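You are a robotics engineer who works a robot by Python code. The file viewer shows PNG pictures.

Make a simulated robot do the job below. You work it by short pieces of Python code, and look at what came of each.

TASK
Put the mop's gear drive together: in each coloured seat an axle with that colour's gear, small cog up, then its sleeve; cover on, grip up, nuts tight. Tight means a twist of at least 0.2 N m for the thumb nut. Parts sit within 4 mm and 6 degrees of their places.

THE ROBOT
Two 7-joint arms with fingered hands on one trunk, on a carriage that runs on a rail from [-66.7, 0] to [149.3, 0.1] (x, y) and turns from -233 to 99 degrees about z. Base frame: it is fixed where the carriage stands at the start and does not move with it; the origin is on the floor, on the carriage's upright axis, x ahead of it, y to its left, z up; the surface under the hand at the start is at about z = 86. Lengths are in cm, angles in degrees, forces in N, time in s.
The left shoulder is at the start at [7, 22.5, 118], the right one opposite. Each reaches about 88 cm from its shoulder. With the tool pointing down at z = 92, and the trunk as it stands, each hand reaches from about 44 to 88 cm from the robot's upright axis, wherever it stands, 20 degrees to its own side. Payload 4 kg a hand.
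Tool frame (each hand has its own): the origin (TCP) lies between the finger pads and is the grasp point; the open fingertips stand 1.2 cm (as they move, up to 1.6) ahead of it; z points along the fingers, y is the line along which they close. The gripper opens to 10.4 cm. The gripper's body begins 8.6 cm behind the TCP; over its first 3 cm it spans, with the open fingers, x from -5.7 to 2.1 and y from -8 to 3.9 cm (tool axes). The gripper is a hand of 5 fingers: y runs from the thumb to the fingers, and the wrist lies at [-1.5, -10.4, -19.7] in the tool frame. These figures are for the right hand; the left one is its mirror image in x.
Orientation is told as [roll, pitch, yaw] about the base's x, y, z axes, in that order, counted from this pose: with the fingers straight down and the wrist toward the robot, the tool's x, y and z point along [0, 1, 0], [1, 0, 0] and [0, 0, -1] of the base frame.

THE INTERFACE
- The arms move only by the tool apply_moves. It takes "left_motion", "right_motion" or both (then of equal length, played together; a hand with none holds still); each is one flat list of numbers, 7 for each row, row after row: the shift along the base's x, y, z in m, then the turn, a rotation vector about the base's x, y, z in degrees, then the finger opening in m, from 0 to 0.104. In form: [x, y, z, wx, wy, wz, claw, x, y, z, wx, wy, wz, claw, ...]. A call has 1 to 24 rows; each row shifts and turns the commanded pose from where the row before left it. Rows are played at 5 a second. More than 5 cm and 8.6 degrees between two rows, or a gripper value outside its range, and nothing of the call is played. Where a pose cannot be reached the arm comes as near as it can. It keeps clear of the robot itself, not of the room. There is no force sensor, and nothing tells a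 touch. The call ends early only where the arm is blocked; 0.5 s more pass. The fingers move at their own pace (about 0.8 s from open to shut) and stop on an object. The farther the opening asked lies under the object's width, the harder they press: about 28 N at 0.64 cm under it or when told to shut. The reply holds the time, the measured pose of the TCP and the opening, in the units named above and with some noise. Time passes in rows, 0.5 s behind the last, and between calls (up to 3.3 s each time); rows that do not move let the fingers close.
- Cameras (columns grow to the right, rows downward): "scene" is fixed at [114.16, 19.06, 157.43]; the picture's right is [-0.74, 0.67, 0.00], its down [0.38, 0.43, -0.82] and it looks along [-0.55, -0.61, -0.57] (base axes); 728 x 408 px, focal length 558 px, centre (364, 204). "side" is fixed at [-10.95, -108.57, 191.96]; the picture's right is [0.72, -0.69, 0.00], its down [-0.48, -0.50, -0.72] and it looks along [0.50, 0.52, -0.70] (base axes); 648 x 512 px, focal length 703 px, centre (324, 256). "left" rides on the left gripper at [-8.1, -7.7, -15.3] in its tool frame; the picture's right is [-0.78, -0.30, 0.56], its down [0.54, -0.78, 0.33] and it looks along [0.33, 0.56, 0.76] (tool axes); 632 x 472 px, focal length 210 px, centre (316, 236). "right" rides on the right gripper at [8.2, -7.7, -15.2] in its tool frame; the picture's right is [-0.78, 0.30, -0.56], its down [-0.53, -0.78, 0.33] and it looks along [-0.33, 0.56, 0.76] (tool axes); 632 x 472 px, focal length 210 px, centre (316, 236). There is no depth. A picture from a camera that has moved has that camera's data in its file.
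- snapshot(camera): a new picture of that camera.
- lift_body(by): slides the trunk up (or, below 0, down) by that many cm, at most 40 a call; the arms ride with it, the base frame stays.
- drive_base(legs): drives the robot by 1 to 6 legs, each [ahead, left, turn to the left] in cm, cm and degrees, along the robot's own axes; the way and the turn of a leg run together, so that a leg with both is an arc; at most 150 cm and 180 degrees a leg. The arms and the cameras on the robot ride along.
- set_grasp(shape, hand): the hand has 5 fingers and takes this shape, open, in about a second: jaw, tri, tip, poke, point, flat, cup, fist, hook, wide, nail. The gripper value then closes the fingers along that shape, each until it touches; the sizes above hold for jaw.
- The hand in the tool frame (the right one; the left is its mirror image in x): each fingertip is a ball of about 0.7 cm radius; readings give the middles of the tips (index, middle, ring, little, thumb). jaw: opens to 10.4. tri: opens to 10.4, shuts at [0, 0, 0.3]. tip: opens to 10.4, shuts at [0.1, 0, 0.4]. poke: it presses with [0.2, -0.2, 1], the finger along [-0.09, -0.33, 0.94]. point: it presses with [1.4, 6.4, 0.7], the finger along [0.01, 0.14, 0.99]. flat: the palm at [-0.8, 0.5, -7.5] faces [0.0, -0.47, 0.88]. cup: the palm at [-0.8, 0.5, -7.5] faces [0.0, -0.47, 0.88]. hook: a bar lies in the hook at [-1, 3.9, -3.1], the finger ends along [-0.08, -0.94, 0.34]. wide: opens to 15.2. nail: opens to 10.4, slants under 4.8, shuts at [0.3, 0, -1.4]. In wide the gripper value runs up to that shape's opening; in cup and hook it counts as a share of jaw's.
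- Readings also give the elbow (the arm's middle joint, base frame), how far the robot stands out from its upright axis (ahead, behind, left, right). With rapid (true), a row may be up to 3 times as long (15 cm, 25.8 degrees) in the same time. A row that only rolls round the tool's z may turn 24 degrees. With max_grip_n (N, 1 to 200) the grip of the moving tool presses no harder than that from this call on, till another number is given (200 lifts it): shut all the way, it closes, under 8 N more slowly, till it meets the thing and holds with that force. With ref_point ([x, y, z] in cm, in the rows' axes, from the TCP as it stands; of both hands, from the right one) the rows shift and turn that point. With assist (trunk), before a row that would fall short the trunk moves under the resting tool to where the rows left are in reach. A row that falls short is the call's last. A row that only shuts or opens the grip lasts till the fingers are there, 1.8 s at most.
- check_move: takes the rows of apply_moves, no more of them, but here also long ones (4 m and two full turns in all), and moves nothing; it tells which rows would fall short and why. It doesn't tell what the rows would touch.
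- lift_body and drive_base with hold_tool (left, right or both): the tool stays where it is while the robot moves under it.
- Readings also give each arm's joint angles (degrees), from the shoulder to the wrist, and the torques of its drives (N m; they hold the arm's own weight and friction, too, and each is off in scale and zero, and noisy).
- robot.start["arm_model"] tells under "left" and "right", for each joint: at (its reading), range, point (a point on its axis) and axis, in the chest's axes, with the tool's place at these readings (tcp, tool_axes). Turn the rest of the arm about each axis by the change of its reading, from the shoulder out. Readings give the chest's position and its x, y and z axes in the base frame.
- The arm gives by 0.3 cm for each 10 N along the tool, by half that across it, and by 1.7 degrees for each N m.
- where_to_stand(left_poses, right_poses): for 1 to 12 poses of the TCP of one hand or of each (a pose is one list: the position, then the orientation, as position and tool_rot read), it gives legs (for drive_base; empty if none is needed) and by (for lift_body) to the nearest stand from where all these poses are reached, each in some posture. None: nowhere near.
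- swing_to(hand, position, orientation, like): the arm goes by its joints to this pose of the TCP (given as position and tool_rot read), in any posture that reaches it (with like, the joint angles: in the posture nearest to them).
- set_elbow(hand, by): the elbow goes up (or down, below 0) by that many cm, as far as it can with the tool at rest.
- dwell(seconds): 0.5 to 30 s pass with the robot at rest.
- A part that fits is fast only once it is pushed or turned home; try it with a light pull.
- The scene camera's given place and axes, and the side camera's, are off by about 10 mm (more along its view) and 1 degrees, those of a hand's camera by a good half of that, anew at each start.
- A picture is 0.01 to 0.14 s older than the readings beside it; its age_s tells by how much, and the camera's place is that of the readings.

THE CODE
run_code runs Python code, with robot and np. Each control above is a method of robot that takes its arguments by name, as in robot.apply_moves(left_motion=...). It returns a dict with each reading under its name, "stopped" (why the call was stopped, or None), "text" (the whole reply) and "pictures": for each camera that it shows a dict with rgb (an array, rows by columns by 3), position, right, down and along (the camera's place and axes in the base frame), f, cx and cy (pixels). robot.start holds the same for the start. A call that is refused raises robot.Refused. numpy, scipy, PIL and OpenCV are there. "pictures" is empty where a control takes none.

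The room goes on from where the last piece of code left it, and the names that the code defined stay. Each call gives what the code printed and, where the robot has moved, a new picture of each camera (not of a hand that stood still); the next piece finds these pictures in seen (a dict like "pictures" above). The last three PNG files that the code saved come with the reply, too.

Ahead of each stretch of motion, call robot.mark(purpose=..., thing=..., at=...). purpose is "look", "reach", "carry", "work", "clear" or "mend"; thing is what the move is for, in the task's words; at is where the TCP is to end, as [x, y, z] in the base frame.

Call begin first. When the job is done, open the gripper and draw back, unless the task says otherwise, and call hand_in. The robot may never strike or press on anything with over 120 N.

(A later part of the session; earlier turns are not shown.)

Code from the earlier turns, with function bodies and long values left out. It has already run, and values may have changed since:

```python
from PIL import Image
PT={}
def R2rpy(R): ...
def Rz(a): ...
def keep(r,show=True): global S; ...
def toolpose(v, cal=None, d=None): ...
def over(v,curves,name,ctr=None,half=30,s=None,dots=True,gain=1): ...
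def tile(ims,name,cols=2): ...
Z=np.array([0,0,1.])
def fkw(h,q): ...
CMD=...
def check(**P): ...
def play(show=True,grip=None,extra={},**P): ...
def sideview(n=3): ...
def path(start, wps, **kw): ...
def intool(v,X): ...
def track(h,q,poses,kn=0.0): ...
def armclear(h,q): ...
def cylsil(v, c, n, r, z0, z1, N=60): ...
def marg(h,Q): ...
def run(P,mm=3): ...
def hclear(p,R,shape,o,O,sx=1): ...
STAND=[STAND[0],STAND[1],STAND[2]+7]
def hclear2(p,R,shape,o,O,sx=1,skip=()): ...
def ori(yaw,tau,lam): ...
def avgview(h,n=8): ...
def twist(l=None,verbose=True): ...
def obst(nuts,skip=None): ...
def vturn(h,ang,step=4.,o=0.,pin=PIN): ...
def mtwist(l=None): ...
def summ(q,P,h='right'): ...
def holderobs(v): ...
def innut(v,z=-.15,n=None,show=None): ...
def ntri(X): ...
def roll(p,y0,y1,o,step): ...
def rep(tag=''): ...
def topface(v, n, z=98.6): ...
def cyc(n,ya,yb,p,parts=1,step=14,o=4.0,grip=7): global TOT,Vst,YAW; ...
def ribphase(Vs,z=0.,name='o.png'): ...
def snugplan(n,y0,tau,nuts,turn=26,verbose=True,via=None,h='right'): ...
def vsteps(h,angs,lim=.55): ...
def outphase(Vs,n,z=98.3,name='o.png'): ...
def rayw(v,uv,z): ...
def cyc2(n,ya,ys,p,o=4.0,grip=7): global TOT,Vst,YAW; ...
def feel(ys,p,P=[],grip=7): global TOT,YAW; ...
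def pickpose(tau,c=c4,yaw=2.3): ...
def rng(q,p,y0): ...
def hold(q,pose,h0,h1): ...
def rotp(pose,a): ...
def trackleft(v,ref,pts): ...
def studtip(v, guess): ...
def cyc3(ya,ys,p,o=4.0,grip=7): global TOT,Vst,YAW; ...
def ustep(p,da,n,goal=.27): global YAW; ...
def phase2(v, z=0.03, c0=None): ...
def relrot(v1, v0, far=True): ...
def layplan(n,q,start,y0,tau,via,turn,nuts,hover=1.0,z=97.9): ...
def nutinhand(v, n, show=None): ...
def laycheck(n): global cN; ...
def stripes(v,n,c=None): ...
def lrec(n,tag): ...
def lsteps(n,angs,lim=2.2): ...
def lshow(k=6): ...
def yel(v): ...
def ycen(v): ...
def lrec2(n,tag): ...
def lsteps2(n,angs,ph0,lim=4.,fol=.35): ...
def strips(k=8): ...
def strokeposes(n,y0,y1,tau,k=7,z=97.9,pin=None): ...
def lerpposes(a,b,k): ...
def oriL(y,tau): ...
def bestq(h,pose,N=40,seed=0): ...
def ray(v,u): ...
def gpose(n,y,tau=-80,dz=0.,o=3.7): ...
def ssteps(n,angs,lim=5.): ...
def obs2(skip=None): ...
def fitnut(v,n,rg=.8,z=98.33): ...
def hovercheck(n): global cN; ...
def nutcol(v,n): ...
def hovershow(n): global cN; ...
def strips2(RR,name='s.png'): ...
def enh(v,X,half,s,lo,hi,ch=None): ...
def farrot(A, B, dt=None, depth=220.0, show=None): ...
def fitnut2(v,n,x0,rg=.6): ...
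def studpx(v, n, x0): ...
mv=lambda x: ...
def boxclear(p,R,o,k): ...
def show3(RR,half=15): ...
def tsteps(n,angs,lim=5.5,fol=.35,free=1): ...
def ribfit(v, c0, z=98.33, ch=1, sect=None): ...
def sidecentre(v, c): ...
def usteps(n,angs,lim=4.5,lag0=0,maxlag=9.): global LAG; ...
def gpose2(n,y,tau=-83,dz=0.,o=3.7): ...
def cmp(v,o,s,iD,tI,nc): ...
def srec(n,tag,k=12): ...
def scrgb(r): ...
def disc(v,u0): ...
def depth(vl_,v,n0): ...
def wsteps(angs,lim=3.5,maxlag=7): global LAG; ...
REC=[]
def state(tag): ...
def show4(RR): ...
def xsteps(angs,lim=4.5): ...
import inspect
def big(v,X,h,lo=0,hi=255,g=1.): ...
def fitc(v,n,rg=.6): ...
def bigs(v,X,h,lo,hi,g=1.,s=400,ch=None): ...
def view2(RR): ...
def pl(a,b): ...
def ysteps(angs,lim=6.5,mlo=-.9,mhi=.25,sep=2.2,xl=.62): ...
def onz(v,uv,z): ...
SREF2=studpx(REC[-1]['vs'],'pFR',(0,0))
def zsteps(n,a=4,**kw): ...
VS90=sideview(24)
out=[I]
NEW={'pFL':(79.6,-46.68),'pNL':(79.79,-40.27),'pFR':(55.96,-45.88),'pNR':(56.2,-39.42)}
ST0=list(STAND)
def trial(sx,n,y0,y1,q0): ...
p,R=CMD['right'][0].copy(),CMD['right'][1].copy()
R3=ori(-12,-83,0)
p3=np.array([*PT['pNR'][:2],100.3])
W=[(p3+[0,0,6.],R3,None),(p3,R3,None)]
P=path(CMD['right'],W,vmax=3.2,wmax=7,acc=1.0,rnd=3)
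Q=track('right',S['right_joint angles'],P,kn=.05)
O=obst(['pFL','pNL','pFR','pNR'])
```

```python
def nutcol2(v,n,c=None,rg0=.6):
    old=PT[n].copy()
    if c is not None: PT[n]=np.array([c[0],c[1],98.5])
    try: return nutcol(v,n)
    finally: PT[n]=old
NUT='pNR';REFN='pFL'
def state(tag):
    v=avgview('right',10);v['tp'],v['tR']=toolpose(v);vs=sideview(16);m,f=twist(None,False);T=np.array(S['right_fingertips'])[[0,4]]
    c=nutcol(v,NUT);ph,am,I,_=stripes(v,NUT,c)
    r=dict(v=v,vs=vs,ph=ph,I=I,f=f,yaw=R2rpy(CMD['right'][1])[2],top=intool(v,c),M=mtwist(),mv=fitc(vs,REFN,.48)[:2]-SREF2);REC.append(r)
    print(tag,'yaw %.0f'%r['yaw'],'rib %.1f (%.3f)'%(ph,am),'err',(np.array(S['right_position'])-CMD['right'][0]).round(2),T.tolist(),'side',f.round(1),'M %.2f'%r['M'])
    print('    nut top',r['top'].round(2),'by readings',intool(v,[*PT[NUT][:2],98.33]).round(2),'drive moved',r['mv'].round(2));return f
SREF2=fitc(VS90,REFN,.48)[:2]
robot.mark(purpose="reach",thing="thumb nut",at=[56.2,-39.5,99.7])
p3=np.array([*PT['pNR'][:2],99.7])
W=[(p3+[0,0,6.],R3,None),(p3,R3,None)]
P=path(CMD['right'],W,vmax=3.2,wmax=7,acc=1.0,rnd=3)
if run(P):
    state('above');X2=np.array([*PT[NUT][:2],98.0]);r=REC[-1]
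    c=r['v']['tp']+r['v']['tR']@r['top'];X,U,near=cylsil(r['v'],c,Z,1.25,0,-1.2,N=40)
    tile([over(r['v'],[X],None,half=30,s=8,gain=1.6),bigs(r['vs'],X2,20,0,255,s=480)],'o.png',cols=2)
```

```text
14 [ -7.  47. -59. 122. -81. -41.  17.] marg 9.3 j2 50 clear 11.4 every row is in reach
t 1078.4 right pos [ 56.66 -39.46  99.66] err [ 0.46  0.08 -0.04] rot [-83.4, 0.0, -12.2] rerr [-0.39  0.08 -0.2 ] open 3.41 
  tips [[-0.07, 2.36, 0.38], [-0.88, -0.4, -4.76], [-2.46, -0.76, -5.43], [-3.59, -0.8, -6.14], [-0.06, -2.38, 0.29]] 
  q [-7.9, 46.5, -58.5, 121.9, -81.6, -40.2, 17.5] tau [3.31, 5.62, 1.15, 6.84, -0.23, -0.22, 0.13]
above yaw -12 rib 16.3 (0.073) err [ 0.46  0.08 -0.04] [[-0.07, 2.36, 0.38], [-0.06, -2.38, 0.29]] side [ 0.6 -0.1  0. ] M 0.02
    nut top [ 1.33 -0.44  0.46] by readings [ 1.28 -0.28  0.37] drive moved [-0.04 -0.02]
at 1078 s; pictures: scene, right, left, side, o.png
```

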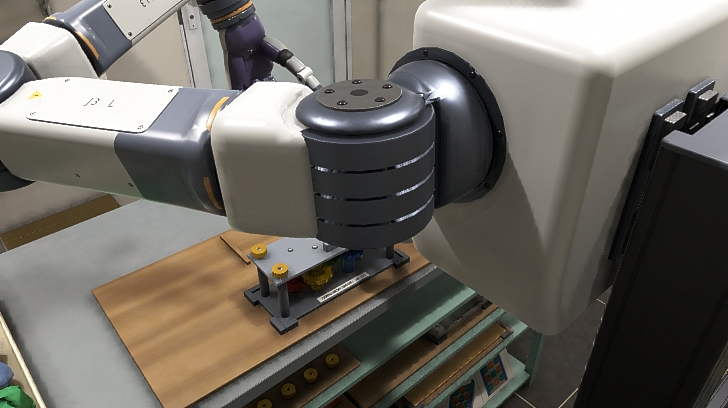

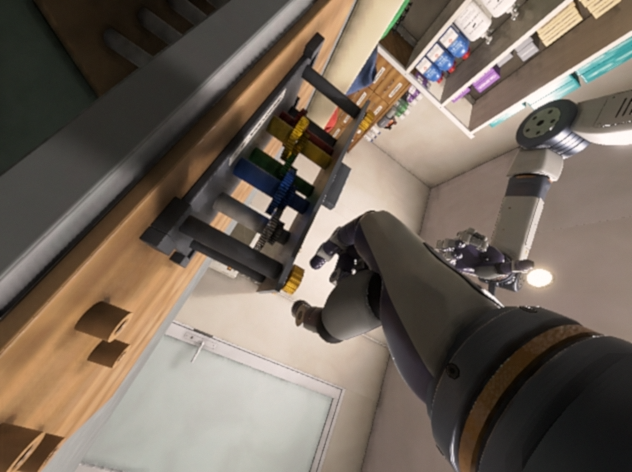

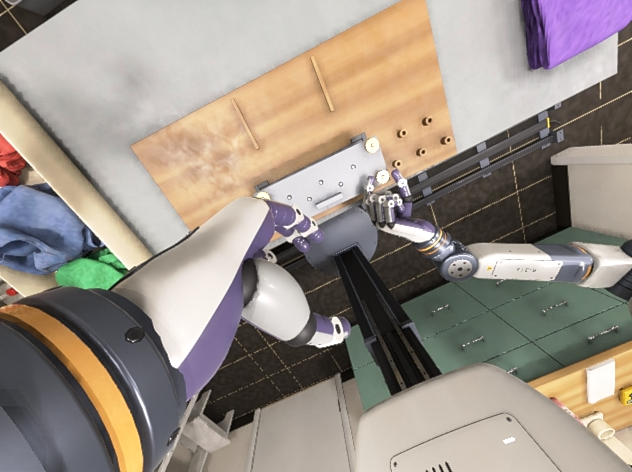

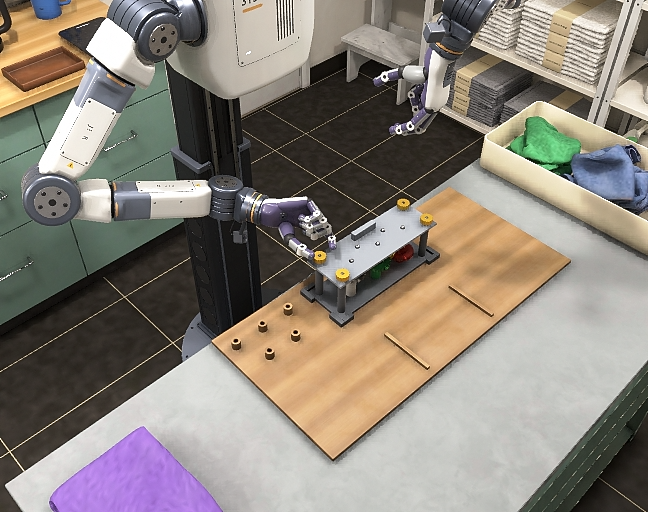

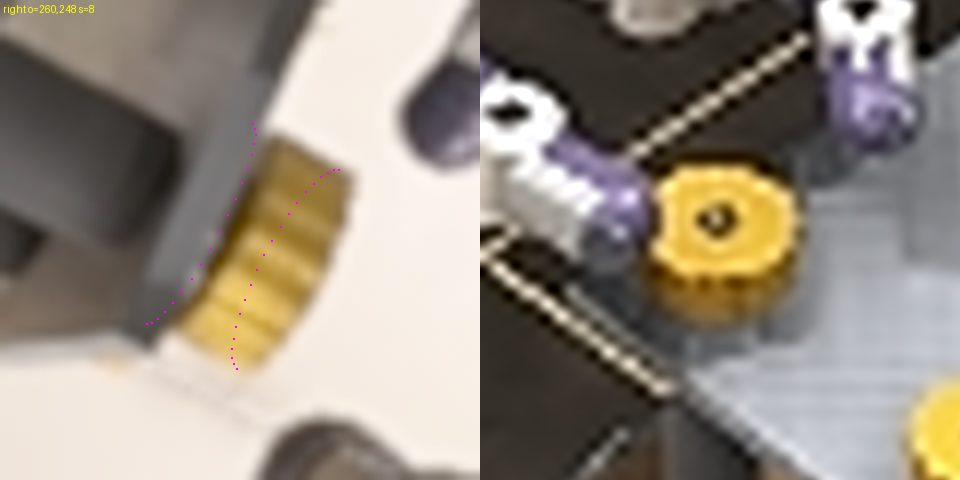

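```python
robot.mark(purpose="reach",thing="thumb nut",at=[56.2,-39.6,97.8])
r=REC[-1];p,R=CMD['right'][0].copy(),CMD['right'][1].copy()
c=p+R@r['top'];R3=ori(-18,-83,0);TOP=np.array([-.47,-.07,.05]);pg=c-R3@TOP;print(c,pg)
W=[(np.array([pg[0],pg[1],99.1]),R3,None),(pg,R3,None)]
P=path(CMD['right'],W,vmax=.8,wmax=3.5,acc=.4,rnd=.3)
print([np.round(a[0],2).tolist() for a in P])
if run(P):
    state('open');N5=len(REC)-1;r=REC[-1]
    strips2([dict(I=out[1]),dict(I=out[4]),dict(I=out[5]),REC[-2],r])
    view2(REC[-1:])
```

```text
[ 55.71 -39.73  98.33] [ 55.8  -39.65  97.87]
[[56.12, -39.56, 99.58], [55.93, -39.62, 99.29], [55.8, -39.65, 98.73], [55.8, -39.65, 98.1], [55.8, -39.65, 97.87]]
5 [ -9.  42. -58. 118. -82. -45.  17.] marg 22.0 j2 46 clear 11.0 every row is in reach
t 1079.7 right pos [ 56.35 -39.64  97.82] err [ 0.55  0.01 -0.05] rot [-83.2, 0.1, -18.0] rerr [-0.16  0.16  0.  ] open 3.41 
  tips [[-0.07, 2.36, 0.38], [-0.88, -0.4, -4.76], [-2.46, -0.76, -5.43], [-3.59, -0.8, -6.14], [-0.06, -2.38, 0.29]] 
  q [-8.2, 42.4, -59.3, 118.2, -82.3, -45.5, 16.7] tau [3.38, 4.97, 0.61, 6.6, -0.39, -0.18, 0.09]
open yaw -18 rib 20.4 (0.102) err [ 0.55  0.01 -0.05] [[-0.07, 2.36, 0.38], [-0.06, -2.38, 0.29]] side [ 0.1  0.1 -0.1] M -0.04
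    nut top [-0.36 -0.23 -0.15] by readings [-0.58 -0.09 -0.33] drive moved [-0.04 -0.02]
at 1080 s; pictures: scene, right, side, s.png, o.png
```

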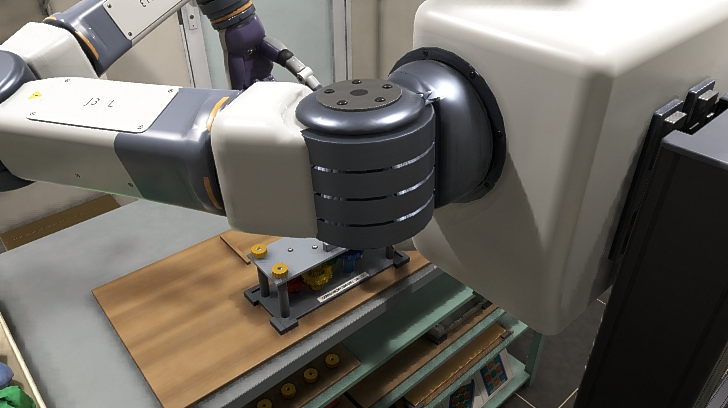

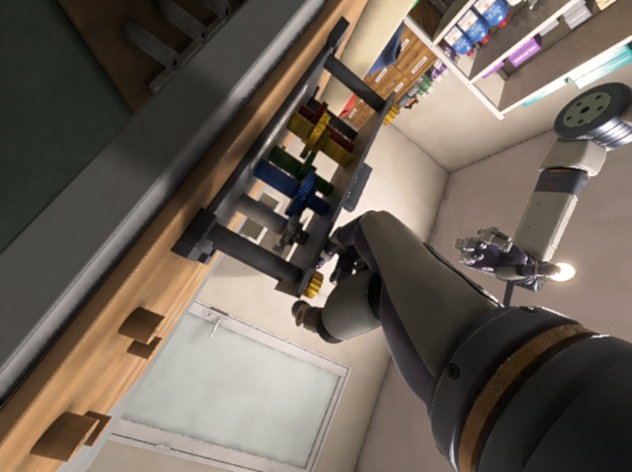

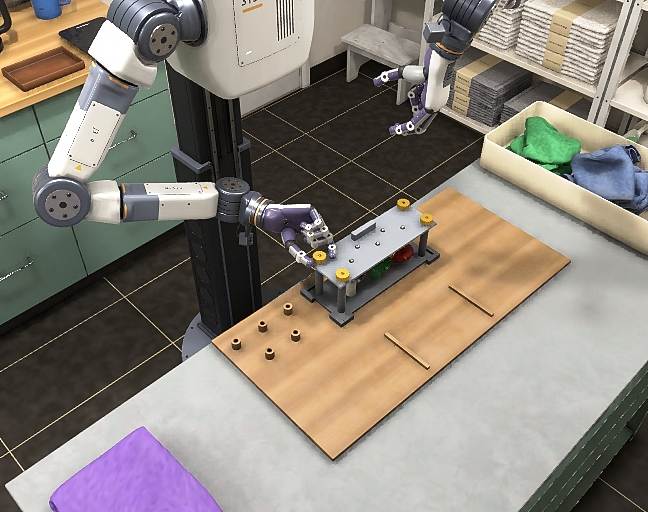

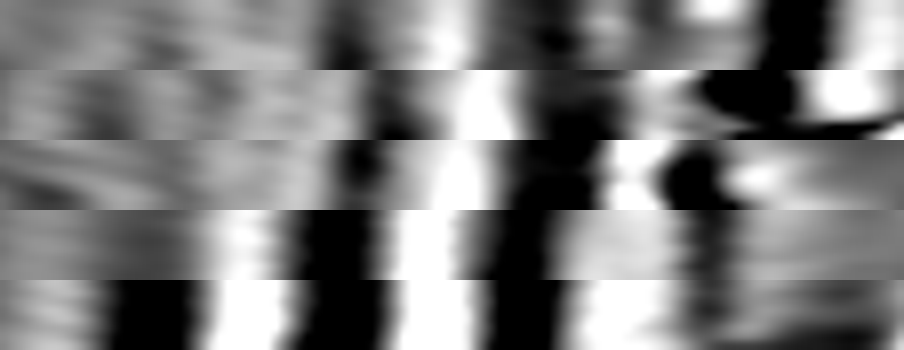

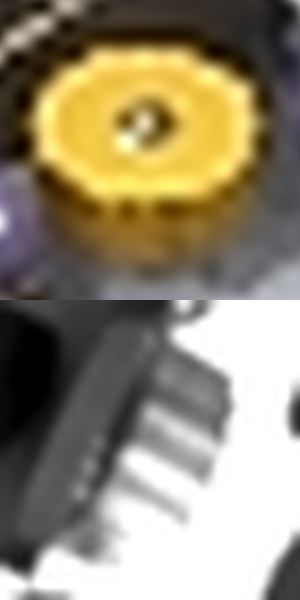

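```python
robot.mark(purpose="work",thing="thumb nut",at=[56.2,-39.45,97.8])
r=REC[-1];p,R=CMD['right'][0].copy(),CMD['right'][1].copy()
c=p+R@r['top'];R3=ori(-20,-83,0);pg=c-R3@np.array([-.36,-.06,.05]);pg[2]=p[2];print(pg-p)
play(right=[(pg,R3,3.3),(pg,R3,0),(pg,R3,0)],grip=15,show=False);state('15 N')
def view3(RR):
    tile([bigs(r['vs'],X2,9,0,255,s=300) for r in RR]+[Image.fromarray(np.clip(r['v']['rgb'][266:301,296:331].astype(float)*1.25,0,255).astype(np.uint8)).resize((300,300),Image.LANCZOS) for r in RR],'o.png',cols=len(RR));strips2(RR)
view3(REC[N5:])
```

```text
[-0.1   0.24  0.  ]
15 N yaw -20 rib 22.3 (0.117) err [ 0.46  0.03 -0.01] [[0.06, 1.45, 0.35], [0.0, -1.31, 0.09]] side [ 1.2 -1.7  0.8] M 0.40
    nut top [-0.43 -0.03  0.38] by readings [-0.54  0.21  0.21] drive moved [-0.04  0.  ]
at 1081 s; pictures: scene, right, side, o.png, s.png
```

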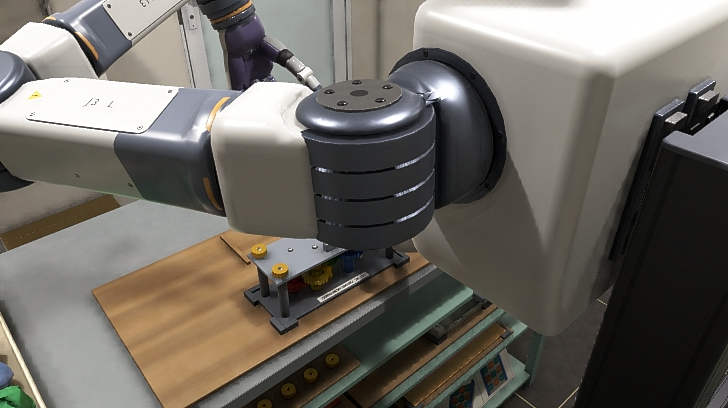

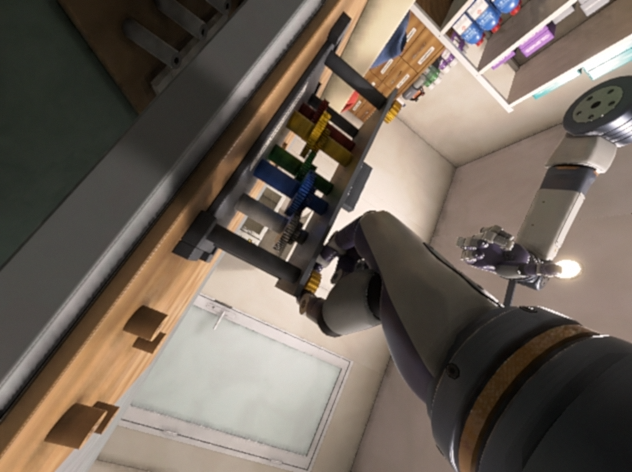

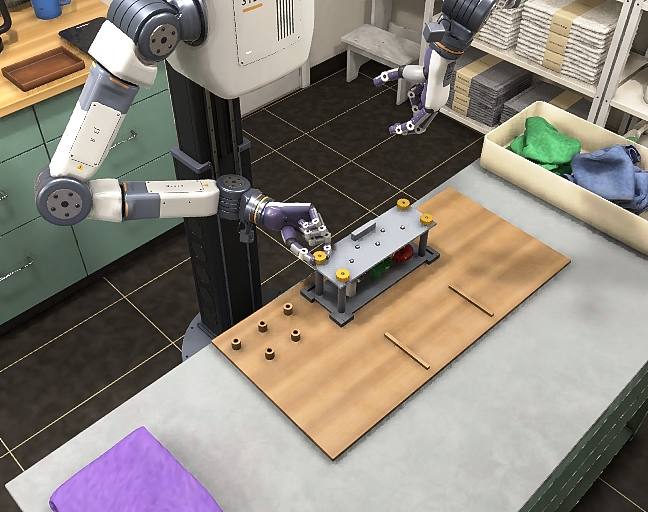

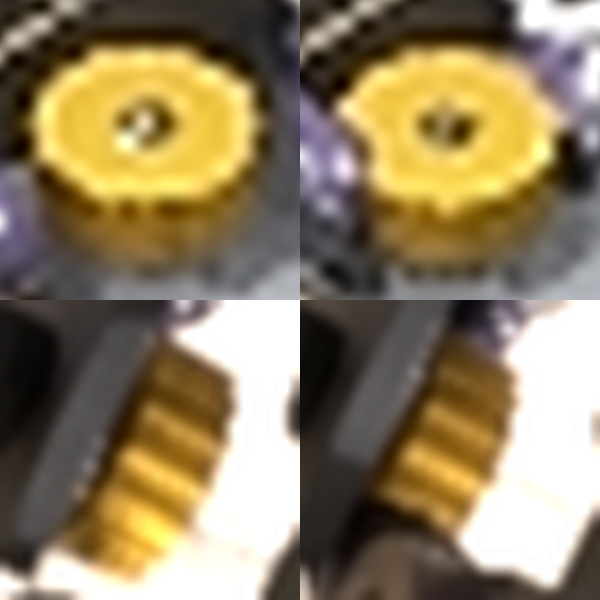

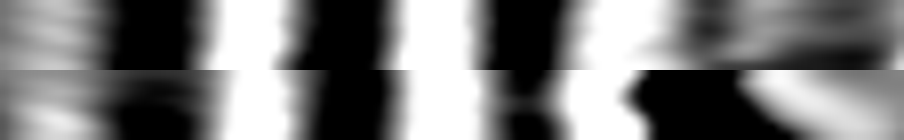

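```python
PIVOT=np.array([0.03,-.05,.15])
zsteps(3,mlo=-.6,mhi=1.1)
view3(REC[N5:])
```

```text
turn yaw -24 rib 3.2 (0.101) err [0.65 0.3  0.02] [[0.06, 1.45, 0.35], [-0.07, -1.43, 0.17]] side [ 0.9 -2.2  1.1] M 0.54
    nut top [-0.43 -0.11  0.31] by readings [-0.56  0.07  0.17] drive moved [-0.06 -0.04]
turn yaw -28 rib 5.3 (0.102) err [ 0.45  0.03 -0.03] [[-0.03, 1.4, 0.31], [-0.11, -1.28, 0.25]] side [-0.2 -1.6  0.8] M 0.40
    nut top [-0.42  0.01  0.2 ] by readings [-0.56  0.17  0.05] drive moved [-0.04 -0.06]
turn yaw -32 rib 8.2 (0.084) err [ 0.47  0.05 -0.04] [[-0.03, 1.4, 0.31], [-0.11, -1.28, 0.25]] side [ 0.2 -0.7  0.3] M 0.17
    nut top [-0.42 -0.    0.19] by readings [-0.57  0.19  0.01] drive moved [-0.04 -0.06]
at 1084 s; pictures: scene, right, side, o.png, s.png
```

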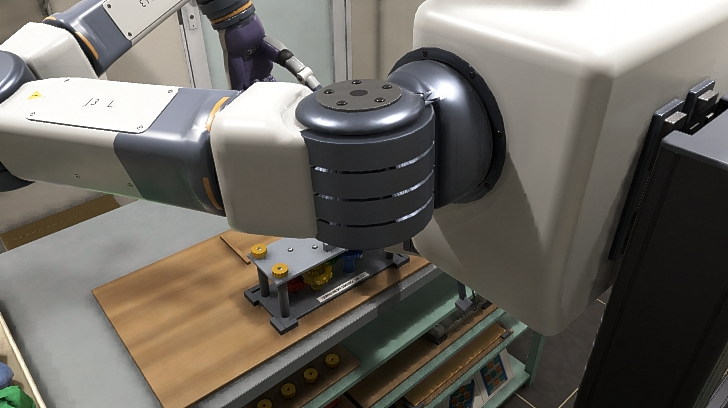

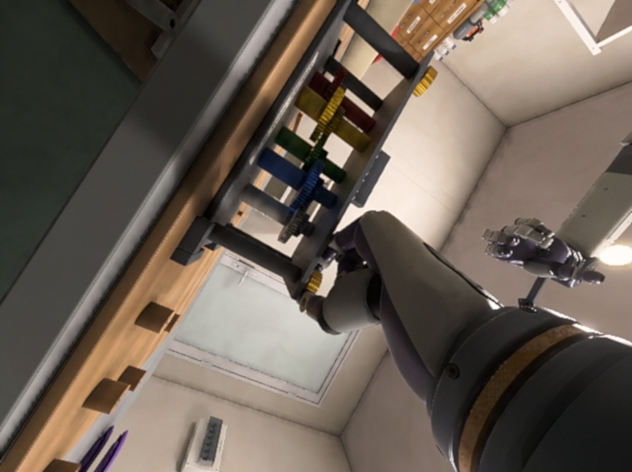

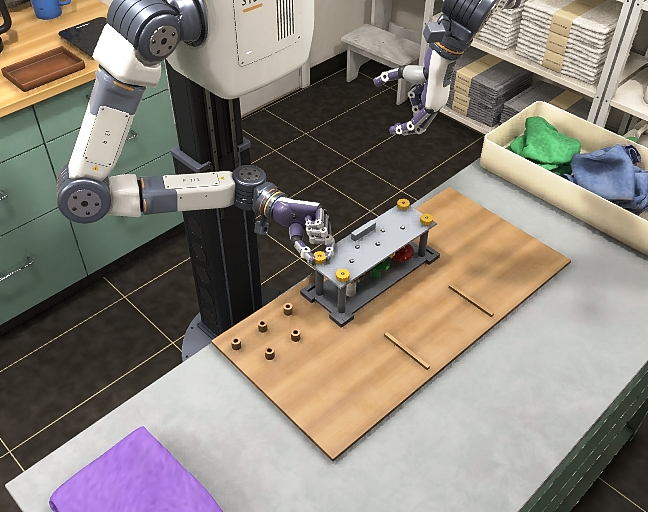

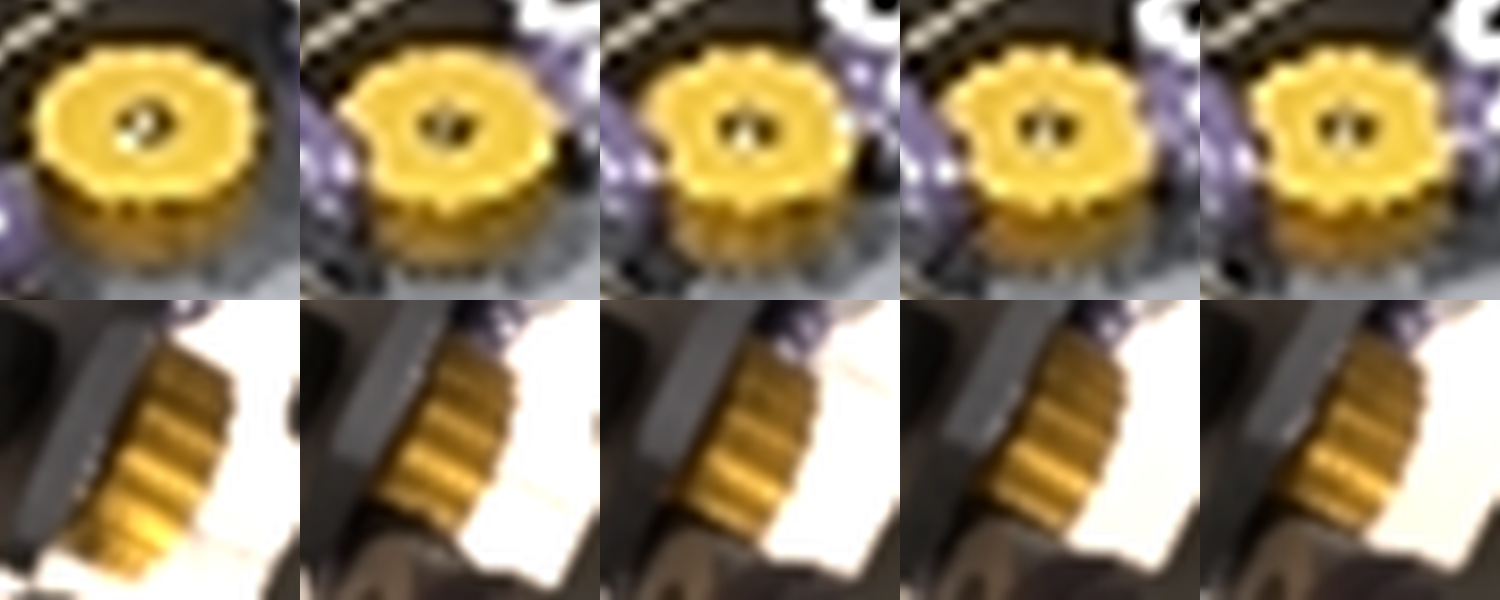

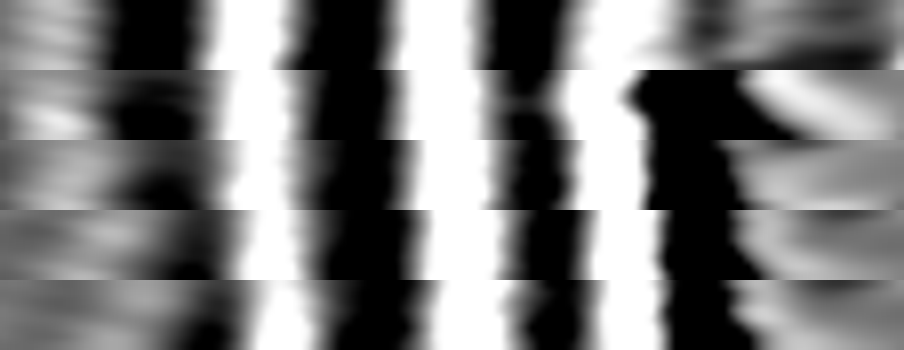

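```python
O=obst(['pFL','pNL','pFR','pNR'],'pNR')
print([hclear(a[0]+[.47,.05,0],a[1],'tip',1.5,O)[:2] for a in vturn('right',20,step=5,pin=PIVOT)])
zsteps(4,mlo=-.6,mhi=1.1)
view3(REC[-5:])
```

```text
[(0.72, 'pNR'), (0.73, 'pNR'), (0.73, 'pNR'), (0.73, 'pNR')]
turn yaw -36 rib 13.0 (0.055) err [ 0.51  0.14 -0.02] [[-0.03, 1.4, 0.31], [-0.11, -1.28, 0.25]] side [-0.4 -1.6  0.9] M 0.42
    nut top [-0.43 -0.02  0.28] by readings [-0.62  0.14  0.1 ] drive moved [-0.04 -0.06]
turn yaw -40 rib 16.5 (0.041) err [ 0.51  0.14 -0.02] [[-0.03, 1.4, 0.31], [-0.11, -1.28, 0.25]] side [-0.4 -1.8  1. ] M 0.48
    nut top [-0.41 -0.05  0.26] by readings [-0.42  0.1   0.18] drive moved [-0.04 -0.06]
turn yaw -44 rib 0.9 (0.047) err [ 0.47  0.29 -0.06] [[-0.06, 1.49, 0.28], [-0.11, -1.28, 0.25]] side [ 0.9 -3.1  1.6] M 0.77
    nut top [-0.46  0.01  0.49] by readings [-0.62  0.25  0.3 ] drive moved [-0.04 -0.06]
turn yaw -48 rib 5.2 (0.047) err [ 0.65  0.3  -0.11] [[-0.06, 1.49, 0.28], [-0.11, -1.28, 0.25]] side [ 1.  -2.9  1.4] M 0.68
    nut top [-0.42 -0.01  0.42] by readings [-0.58  0.14  0.27] drive moved [-0.06 -0.06]
at 1092 s; pictures: scene, right, side, o.png, s.png
```

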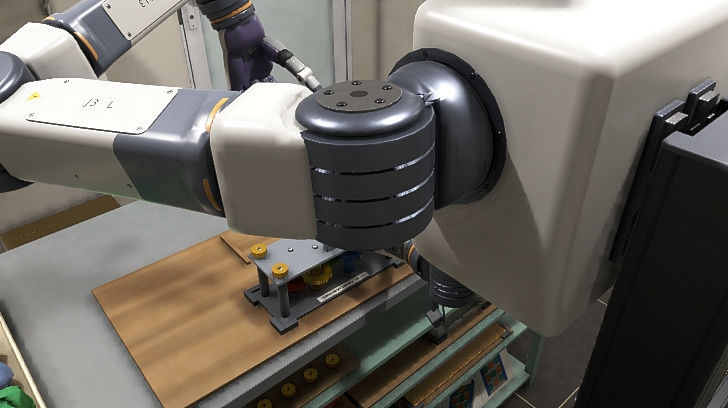

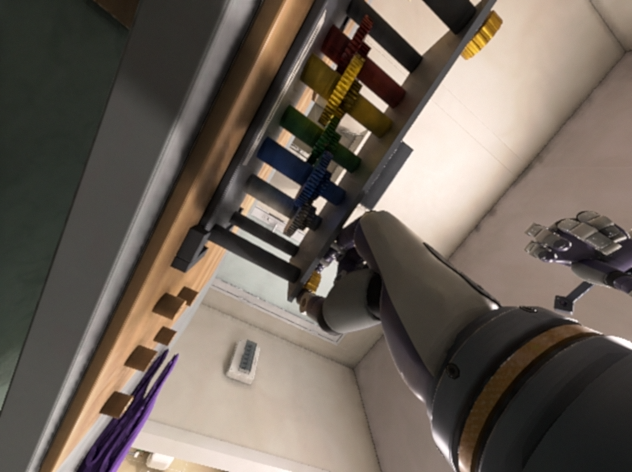

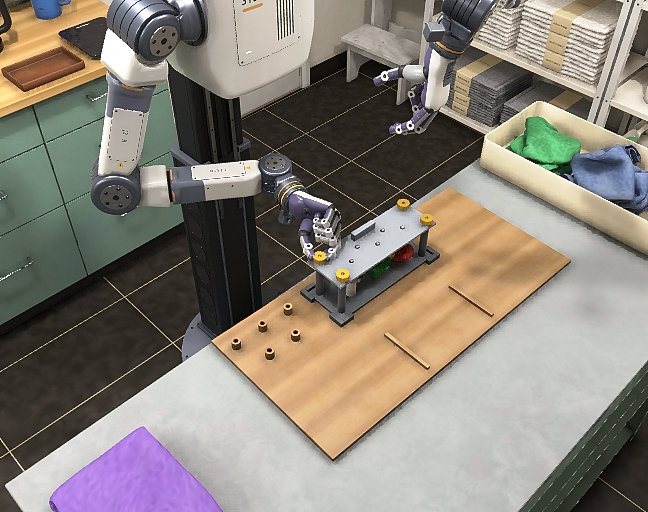

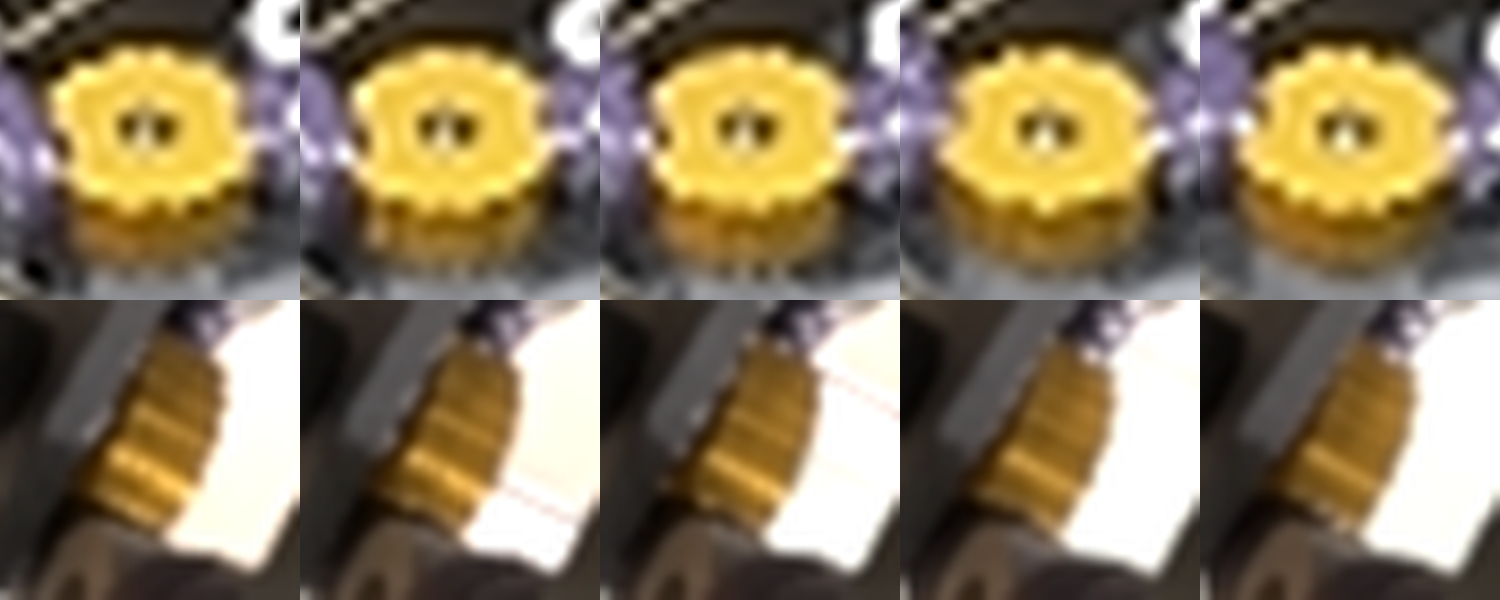

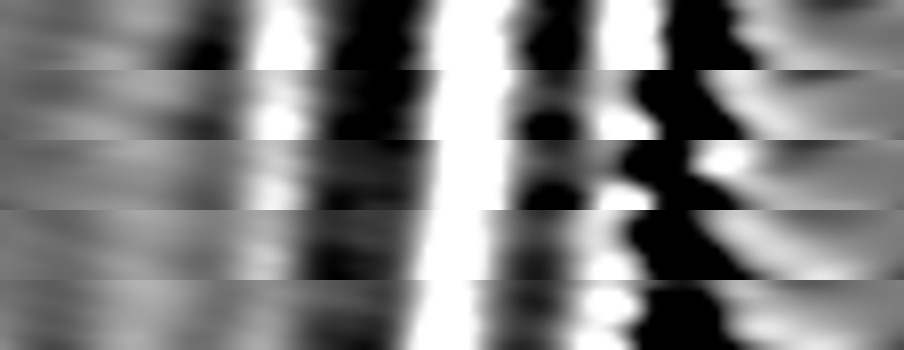

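```python
robot.mark(purpose="clear",thing="thumb nut",at=[56.2,-39.5,102])
p,R=CMD['right'][0].copy(),CMD['right'][1].copy()
play(right=[(p,R,3.3)],show=False);state('open');print('nut 3 rib after letting go',REC[-1]['ph'])
R4=ori(4,-83,0);p4=np.array([PT['pNL'][0]-.3,PT['pNL'][1]+.1,99.7])
W=[(p+[0,0,5.],R,None),(p4+[0,0,3.5],R4,None),(p4,R4,None)]
P=path(CMD['right'],W,vmax=3.2,wmax=7,acc=1.0,rnd=2)
O=obst(['pFL','pNL','pFR','pNR'])
cl=[hclear2(a[0]+[.4,0,0],a[1],'tip',3.3,O)[:2] for a in P[2:]];print(cl)
print(check(right=P))
Q=track('right',S['right_joint angles'],P,kn=.05);print(Q[-1].round(),marg('right',Q),min(armclear('right',q)[0] for q in Q))
```

```text
open yaw -48 rib 1.8 (0.071) err [ 0.52  0.17 -0.02] [[0.06, 2.41, 0.4], [0.02, -2.55, 0.34]] side [ 2.2 -0.  -0.2] M -0.06
    nut top [-0.42  0.19  0.13] by readings [-0.56  0.19  0.05] drive moved [-0.02 -0.06]
nut 3 rib after letting go 1.7686009122151602
[(3.35, 'pNRn'), (3.62, 'bar'), (3.41, 'bar'), (3.55, 'bar'), (3.61, 'bar'), (3.78, 'bar'), (3.8, 'pNLn'), (3.87, 'pNLn'), (2.86, 'pNLn'), (1.43, 'pNLn'), (0.93, 'pNLn')]
every row is in reach
right fingertips at the last pose, as now bent (base frame): [[82.3, -40.4, 99.6], [79.2, -35.7, 101.0], [78.8, -35.1, 102.8], [78.6, -34.6, 103.9], [77.4, -40.7, 99.6]]
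[  4.  17. -69. 107. -64. -30. -11.] 24.395847154798545 11.07723016671332
at 1094 s; pictures: scene, right, side
```

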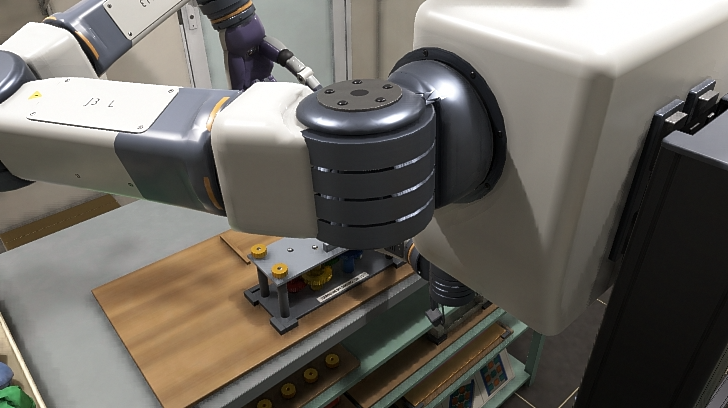

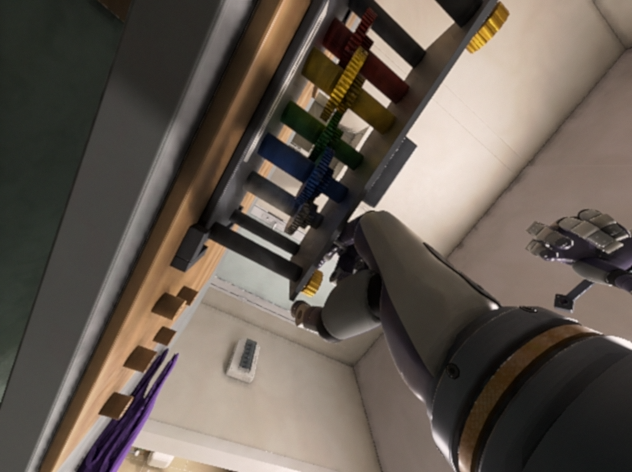

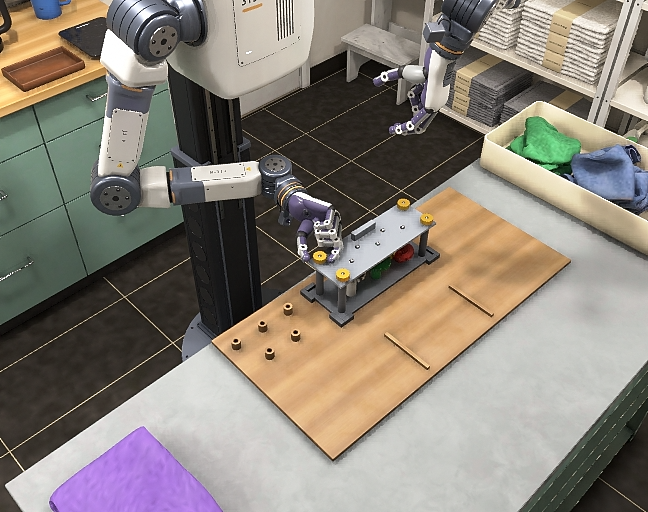

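```python
robot.mark(purpose="reach",thing="thumb nut",at=[79.8,-40.4,99.7])
NUT='pNL';REFN='pFR';SREF2=fitc(REC[-1]['vs'],REFN,.48)[:2]
if run(P):
    state('above');X2=np.array([*PT[NUT][:2],98.0]);r=REC[-1]
    c=r['v']['tp']+r['v']['tR']@r['top'];X,U,near=cylsil(r['v'],c,Z,1.25,0,-1.2,N=40)
    tile([over(r['v'],[X],None,half=30,s=8,gain=1.6),bigs(r['vs'],X2,20,0,255,s=480)],'o.png',cols=2);strips2([REC[N5],r])
```

```text
13 [  4.  17. -69. 107. -64. -30. -11.] marg 24.4 j2 20 clear 11.1 every row is in reach
t 1096.7 right pos [ 79.7  -40.25  99.73] err [0.21 0.04 0.03] rot [-83.0, 0.1, 3.7] rerr [-0.01  0.1  -0.3 ] open 3.23 
  tips [[0.0, 2.25, 0.43], [-0.87, -0.4, -4.75], [-2.6, -0.73, -5.55], [-3.61, -0.94, -6.12], [0.02, -2.55, 0.34]] 
  q [4.9, 17.3, -69.4, 107.2, -64.0, -31.0, -10.5] tau [6.07, -3.21, 0.6, 7.44, -0.13, 0.22, 0.09]
above yaw 4 rib 3.7 (0.076) err [0.21 0.04 0.03] [[0.0, 2.25, 0.43], [0.02, -2.55, 0.34]] side [ 0.7  0.  -0.1] M -0.03
    nut top [ 1.34 -0.07  0.38] by readings [ 1.34 -0.12  0.4 ] drive moved [0. 0.]
at 1097 s; pictures: scene, right, side, o.png, s.png
```

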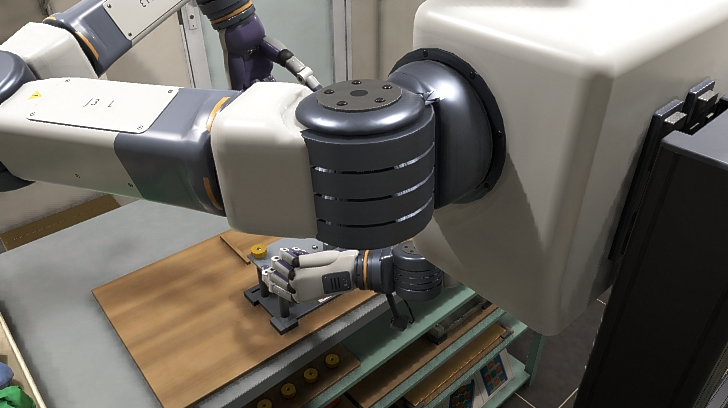

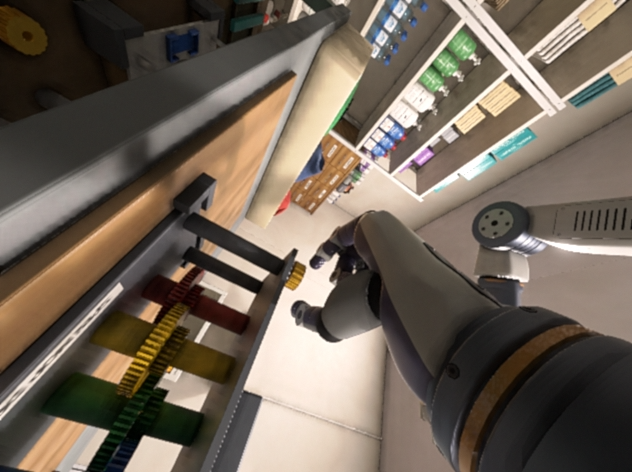

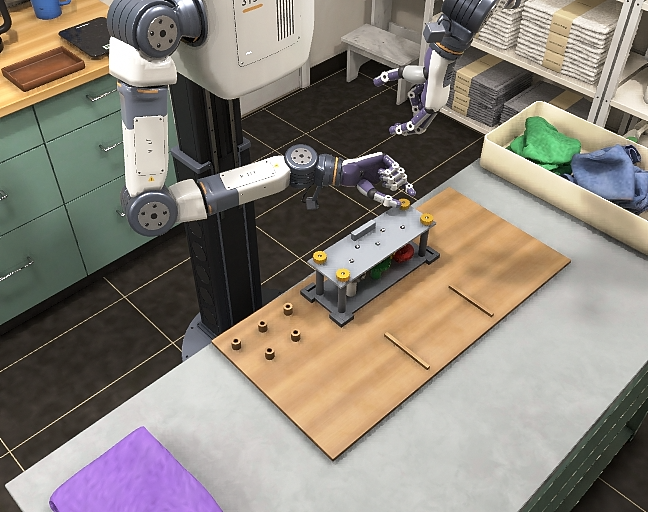

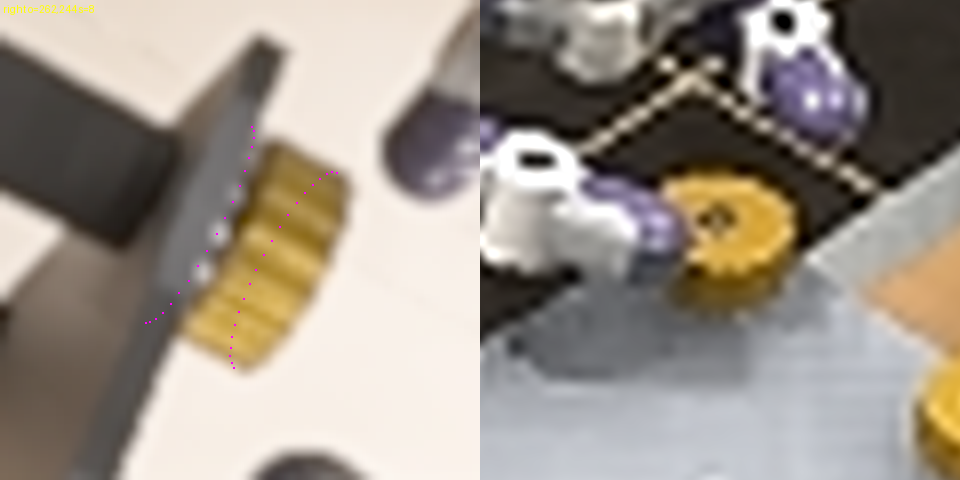

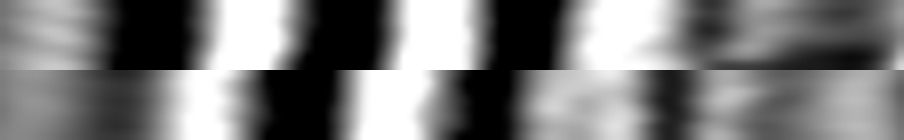

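```python
robot.mark(purpose="reach",thing="thumb nut",at=[79.8,-40.4,97.8])
r=REC[-1];p,R=CMD['right'][0].copy(),CMD['right'][1].copy()
c=p+R@r['top'];R4=ori(-7,-83,0);TOP=np.array([-.5,-.05,.1]);pg=c-R4@TOP;print(c,pg)
W=[(np.array([pg[0],pg[1],99.1]),R4,None),(pg,R4,None)]
P=path(CMD['right'],W,vmax=.8,wmax=4.5,acc=.4,rnd=.3)
print([np.round(a[0],2).tolist() for a in P])
if run(P):
    state('open');N6=len(REC)-1;r=REC[-1]
    view3([REC[N5],r])
    print(check(right=vturn('right',36,step=4,pin=PIVOT))[:200])
```

```text
[ 79.44 -40.5   98.32] [ 79.51 -40.35  97.84]
[[79.49, -40.3, 99.62], [79.5, -40.32, 99.42], [79.51, -40.34, 99.19], [79.51, -40.35, 98.66], [79.51, -40.35, 98.06], [79.51, -40.35, 97.84]]
6 [  0.  10. -68. 100. -76. -39.  -4.] marg 33.1 j2 16 clear 11.2 every row is in reach
t 1098.2 right pos [ 79.81 -40.23  97.67] err [ 0.3   0.12 -0.17] rot [-83.1, 0.0, -7.2] rerr [-0.1   0.01 -0.2 ] open 3.22 
  tips [[0.05, 2.41, 0.37], [-0.77, -0.46, -4.7], [-2.6, -0.73, -5.55], [-3.61, -0.94, -6.12], [0.02, -2.55, 0.34]] 
  q [-0.1, 10.2, -67.7, 100.5, -76.0, -38.8, -4.5] tau [3.74, -6.46, -0.97, 6.81, -0.22, 0.11, 0.16]
open yaw -7 rib 7.8 (0.101) err [ 0.3   0.12 -0.17] [[0.05, 2.41, 0.37], [0.02, -2.55, 0.34]] side [ 0.6 -0.1  0. ] M 0.02
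    nut top [-0.46 -0.14  0.11] by readings [-0.63  0.   -0.04] drive moved [0. 0.]
right hand would fall short: row 8 (row 8: the arm would meet the robot's body; short by 0.0 cm and 4.0 degrees; the last pose is in reach with the trunk moved by -5.0 cm; with assist the robot looks
at 1098 s; pictures: scene, right, side, o.png, s.png
```

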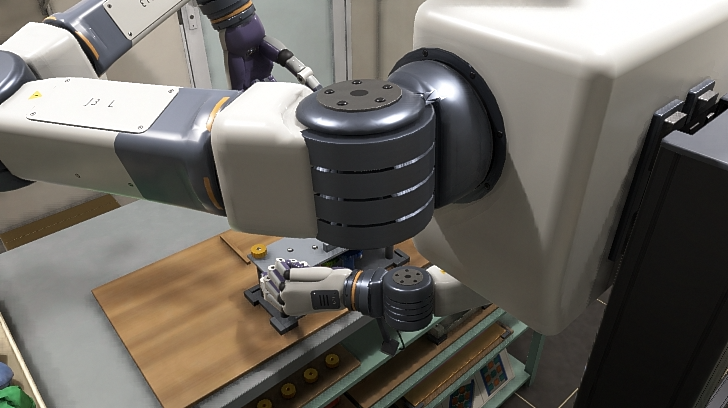

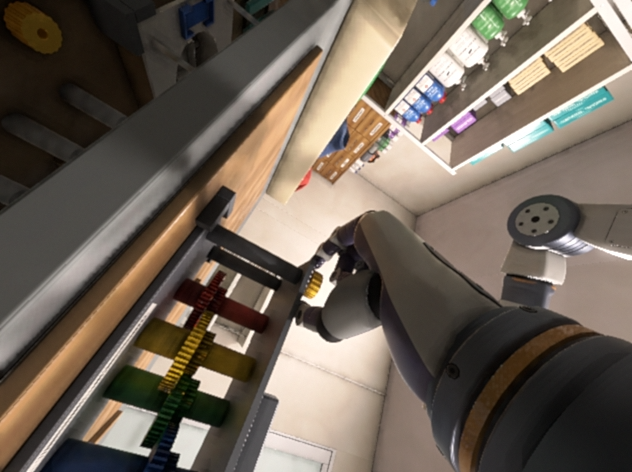

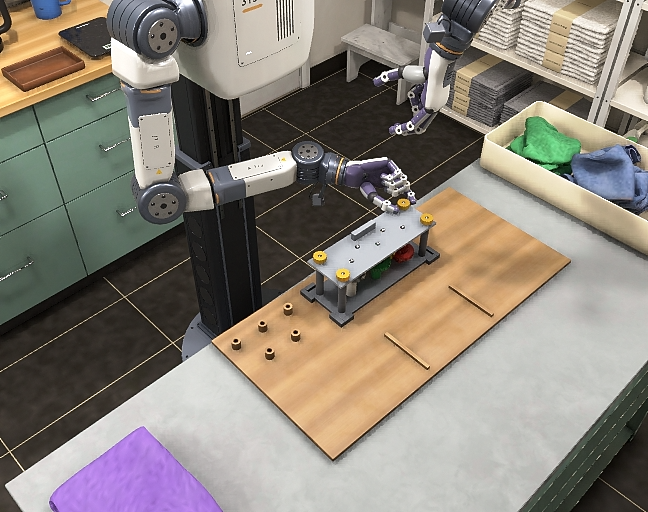

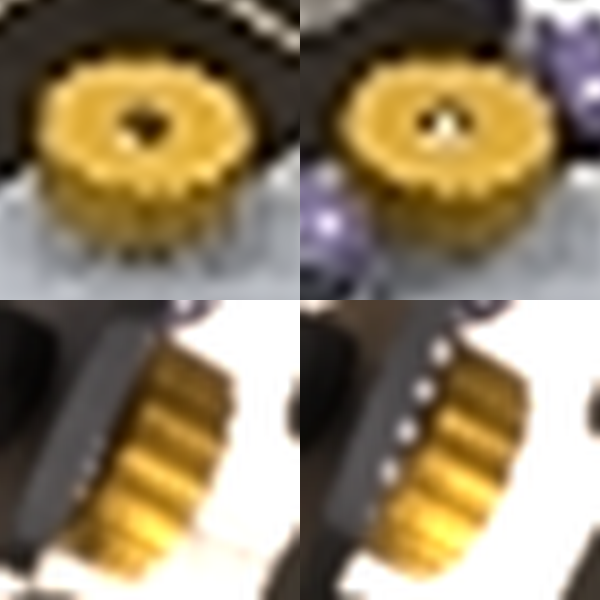

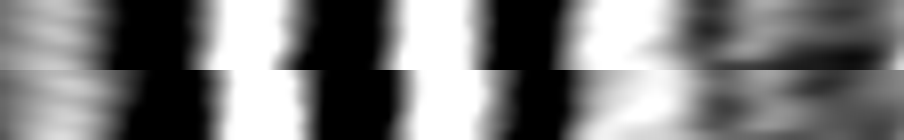

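```python
robot.mark(purpose="work",thing="thumb nut",at=[79.8,-40.35,97.8])
p,R=CMD['right'][0].copy(),CMD['right'][1].copy()
pg=p+R@np.array([0,-.06,.05])+[0,0,.08]
play(right=[(pg,R,3.3),(pg,R,0),(pg,R,0)],grip=15,show=False);state('15 N')
r=REC[-1];T=np.array(S['right_fingertips'])[[0,4]]
if -.5<r['M']<.7 and T[0,1]-T[1,1]>2.3 and np.abs(T[:,0]).max()<.4 and np.linalg.norm(r['mv'])<.15: zsteps(3,mlo=-.7,mhi=1.1)
view3(REC[N6:])
```

```text
15 N yaw -7 rib 7.2 (0.096) err [ 0.33  0.04 -0.16] [[0.2, 1.72, 0.45], [0.06, -1.63, 0.22]] side [ 1.2  1.1 -0.7] M -0.31
    nut top [-0.4   0.04  0.1 ] by readings [-0.52  0.09  0.01] drive moved [0.02 0.  ]
turn yaw -11 rib 0.6 (0.115) err [ 0.36  0.15 -0.14] [[0.13, 1.44, 0.42], [0.14, -1.37, 0.21]] side [ 2.9  0.4 -0.4] M -0.17
    nut top [-0.38  0.01  0.06] by readings [-0.49  0.05 -0.02] drive moved [ 0.06 -0.02]
ribs lag -9.9
at 1101 s; pictures: scene, right, side, o.png, s.png
```

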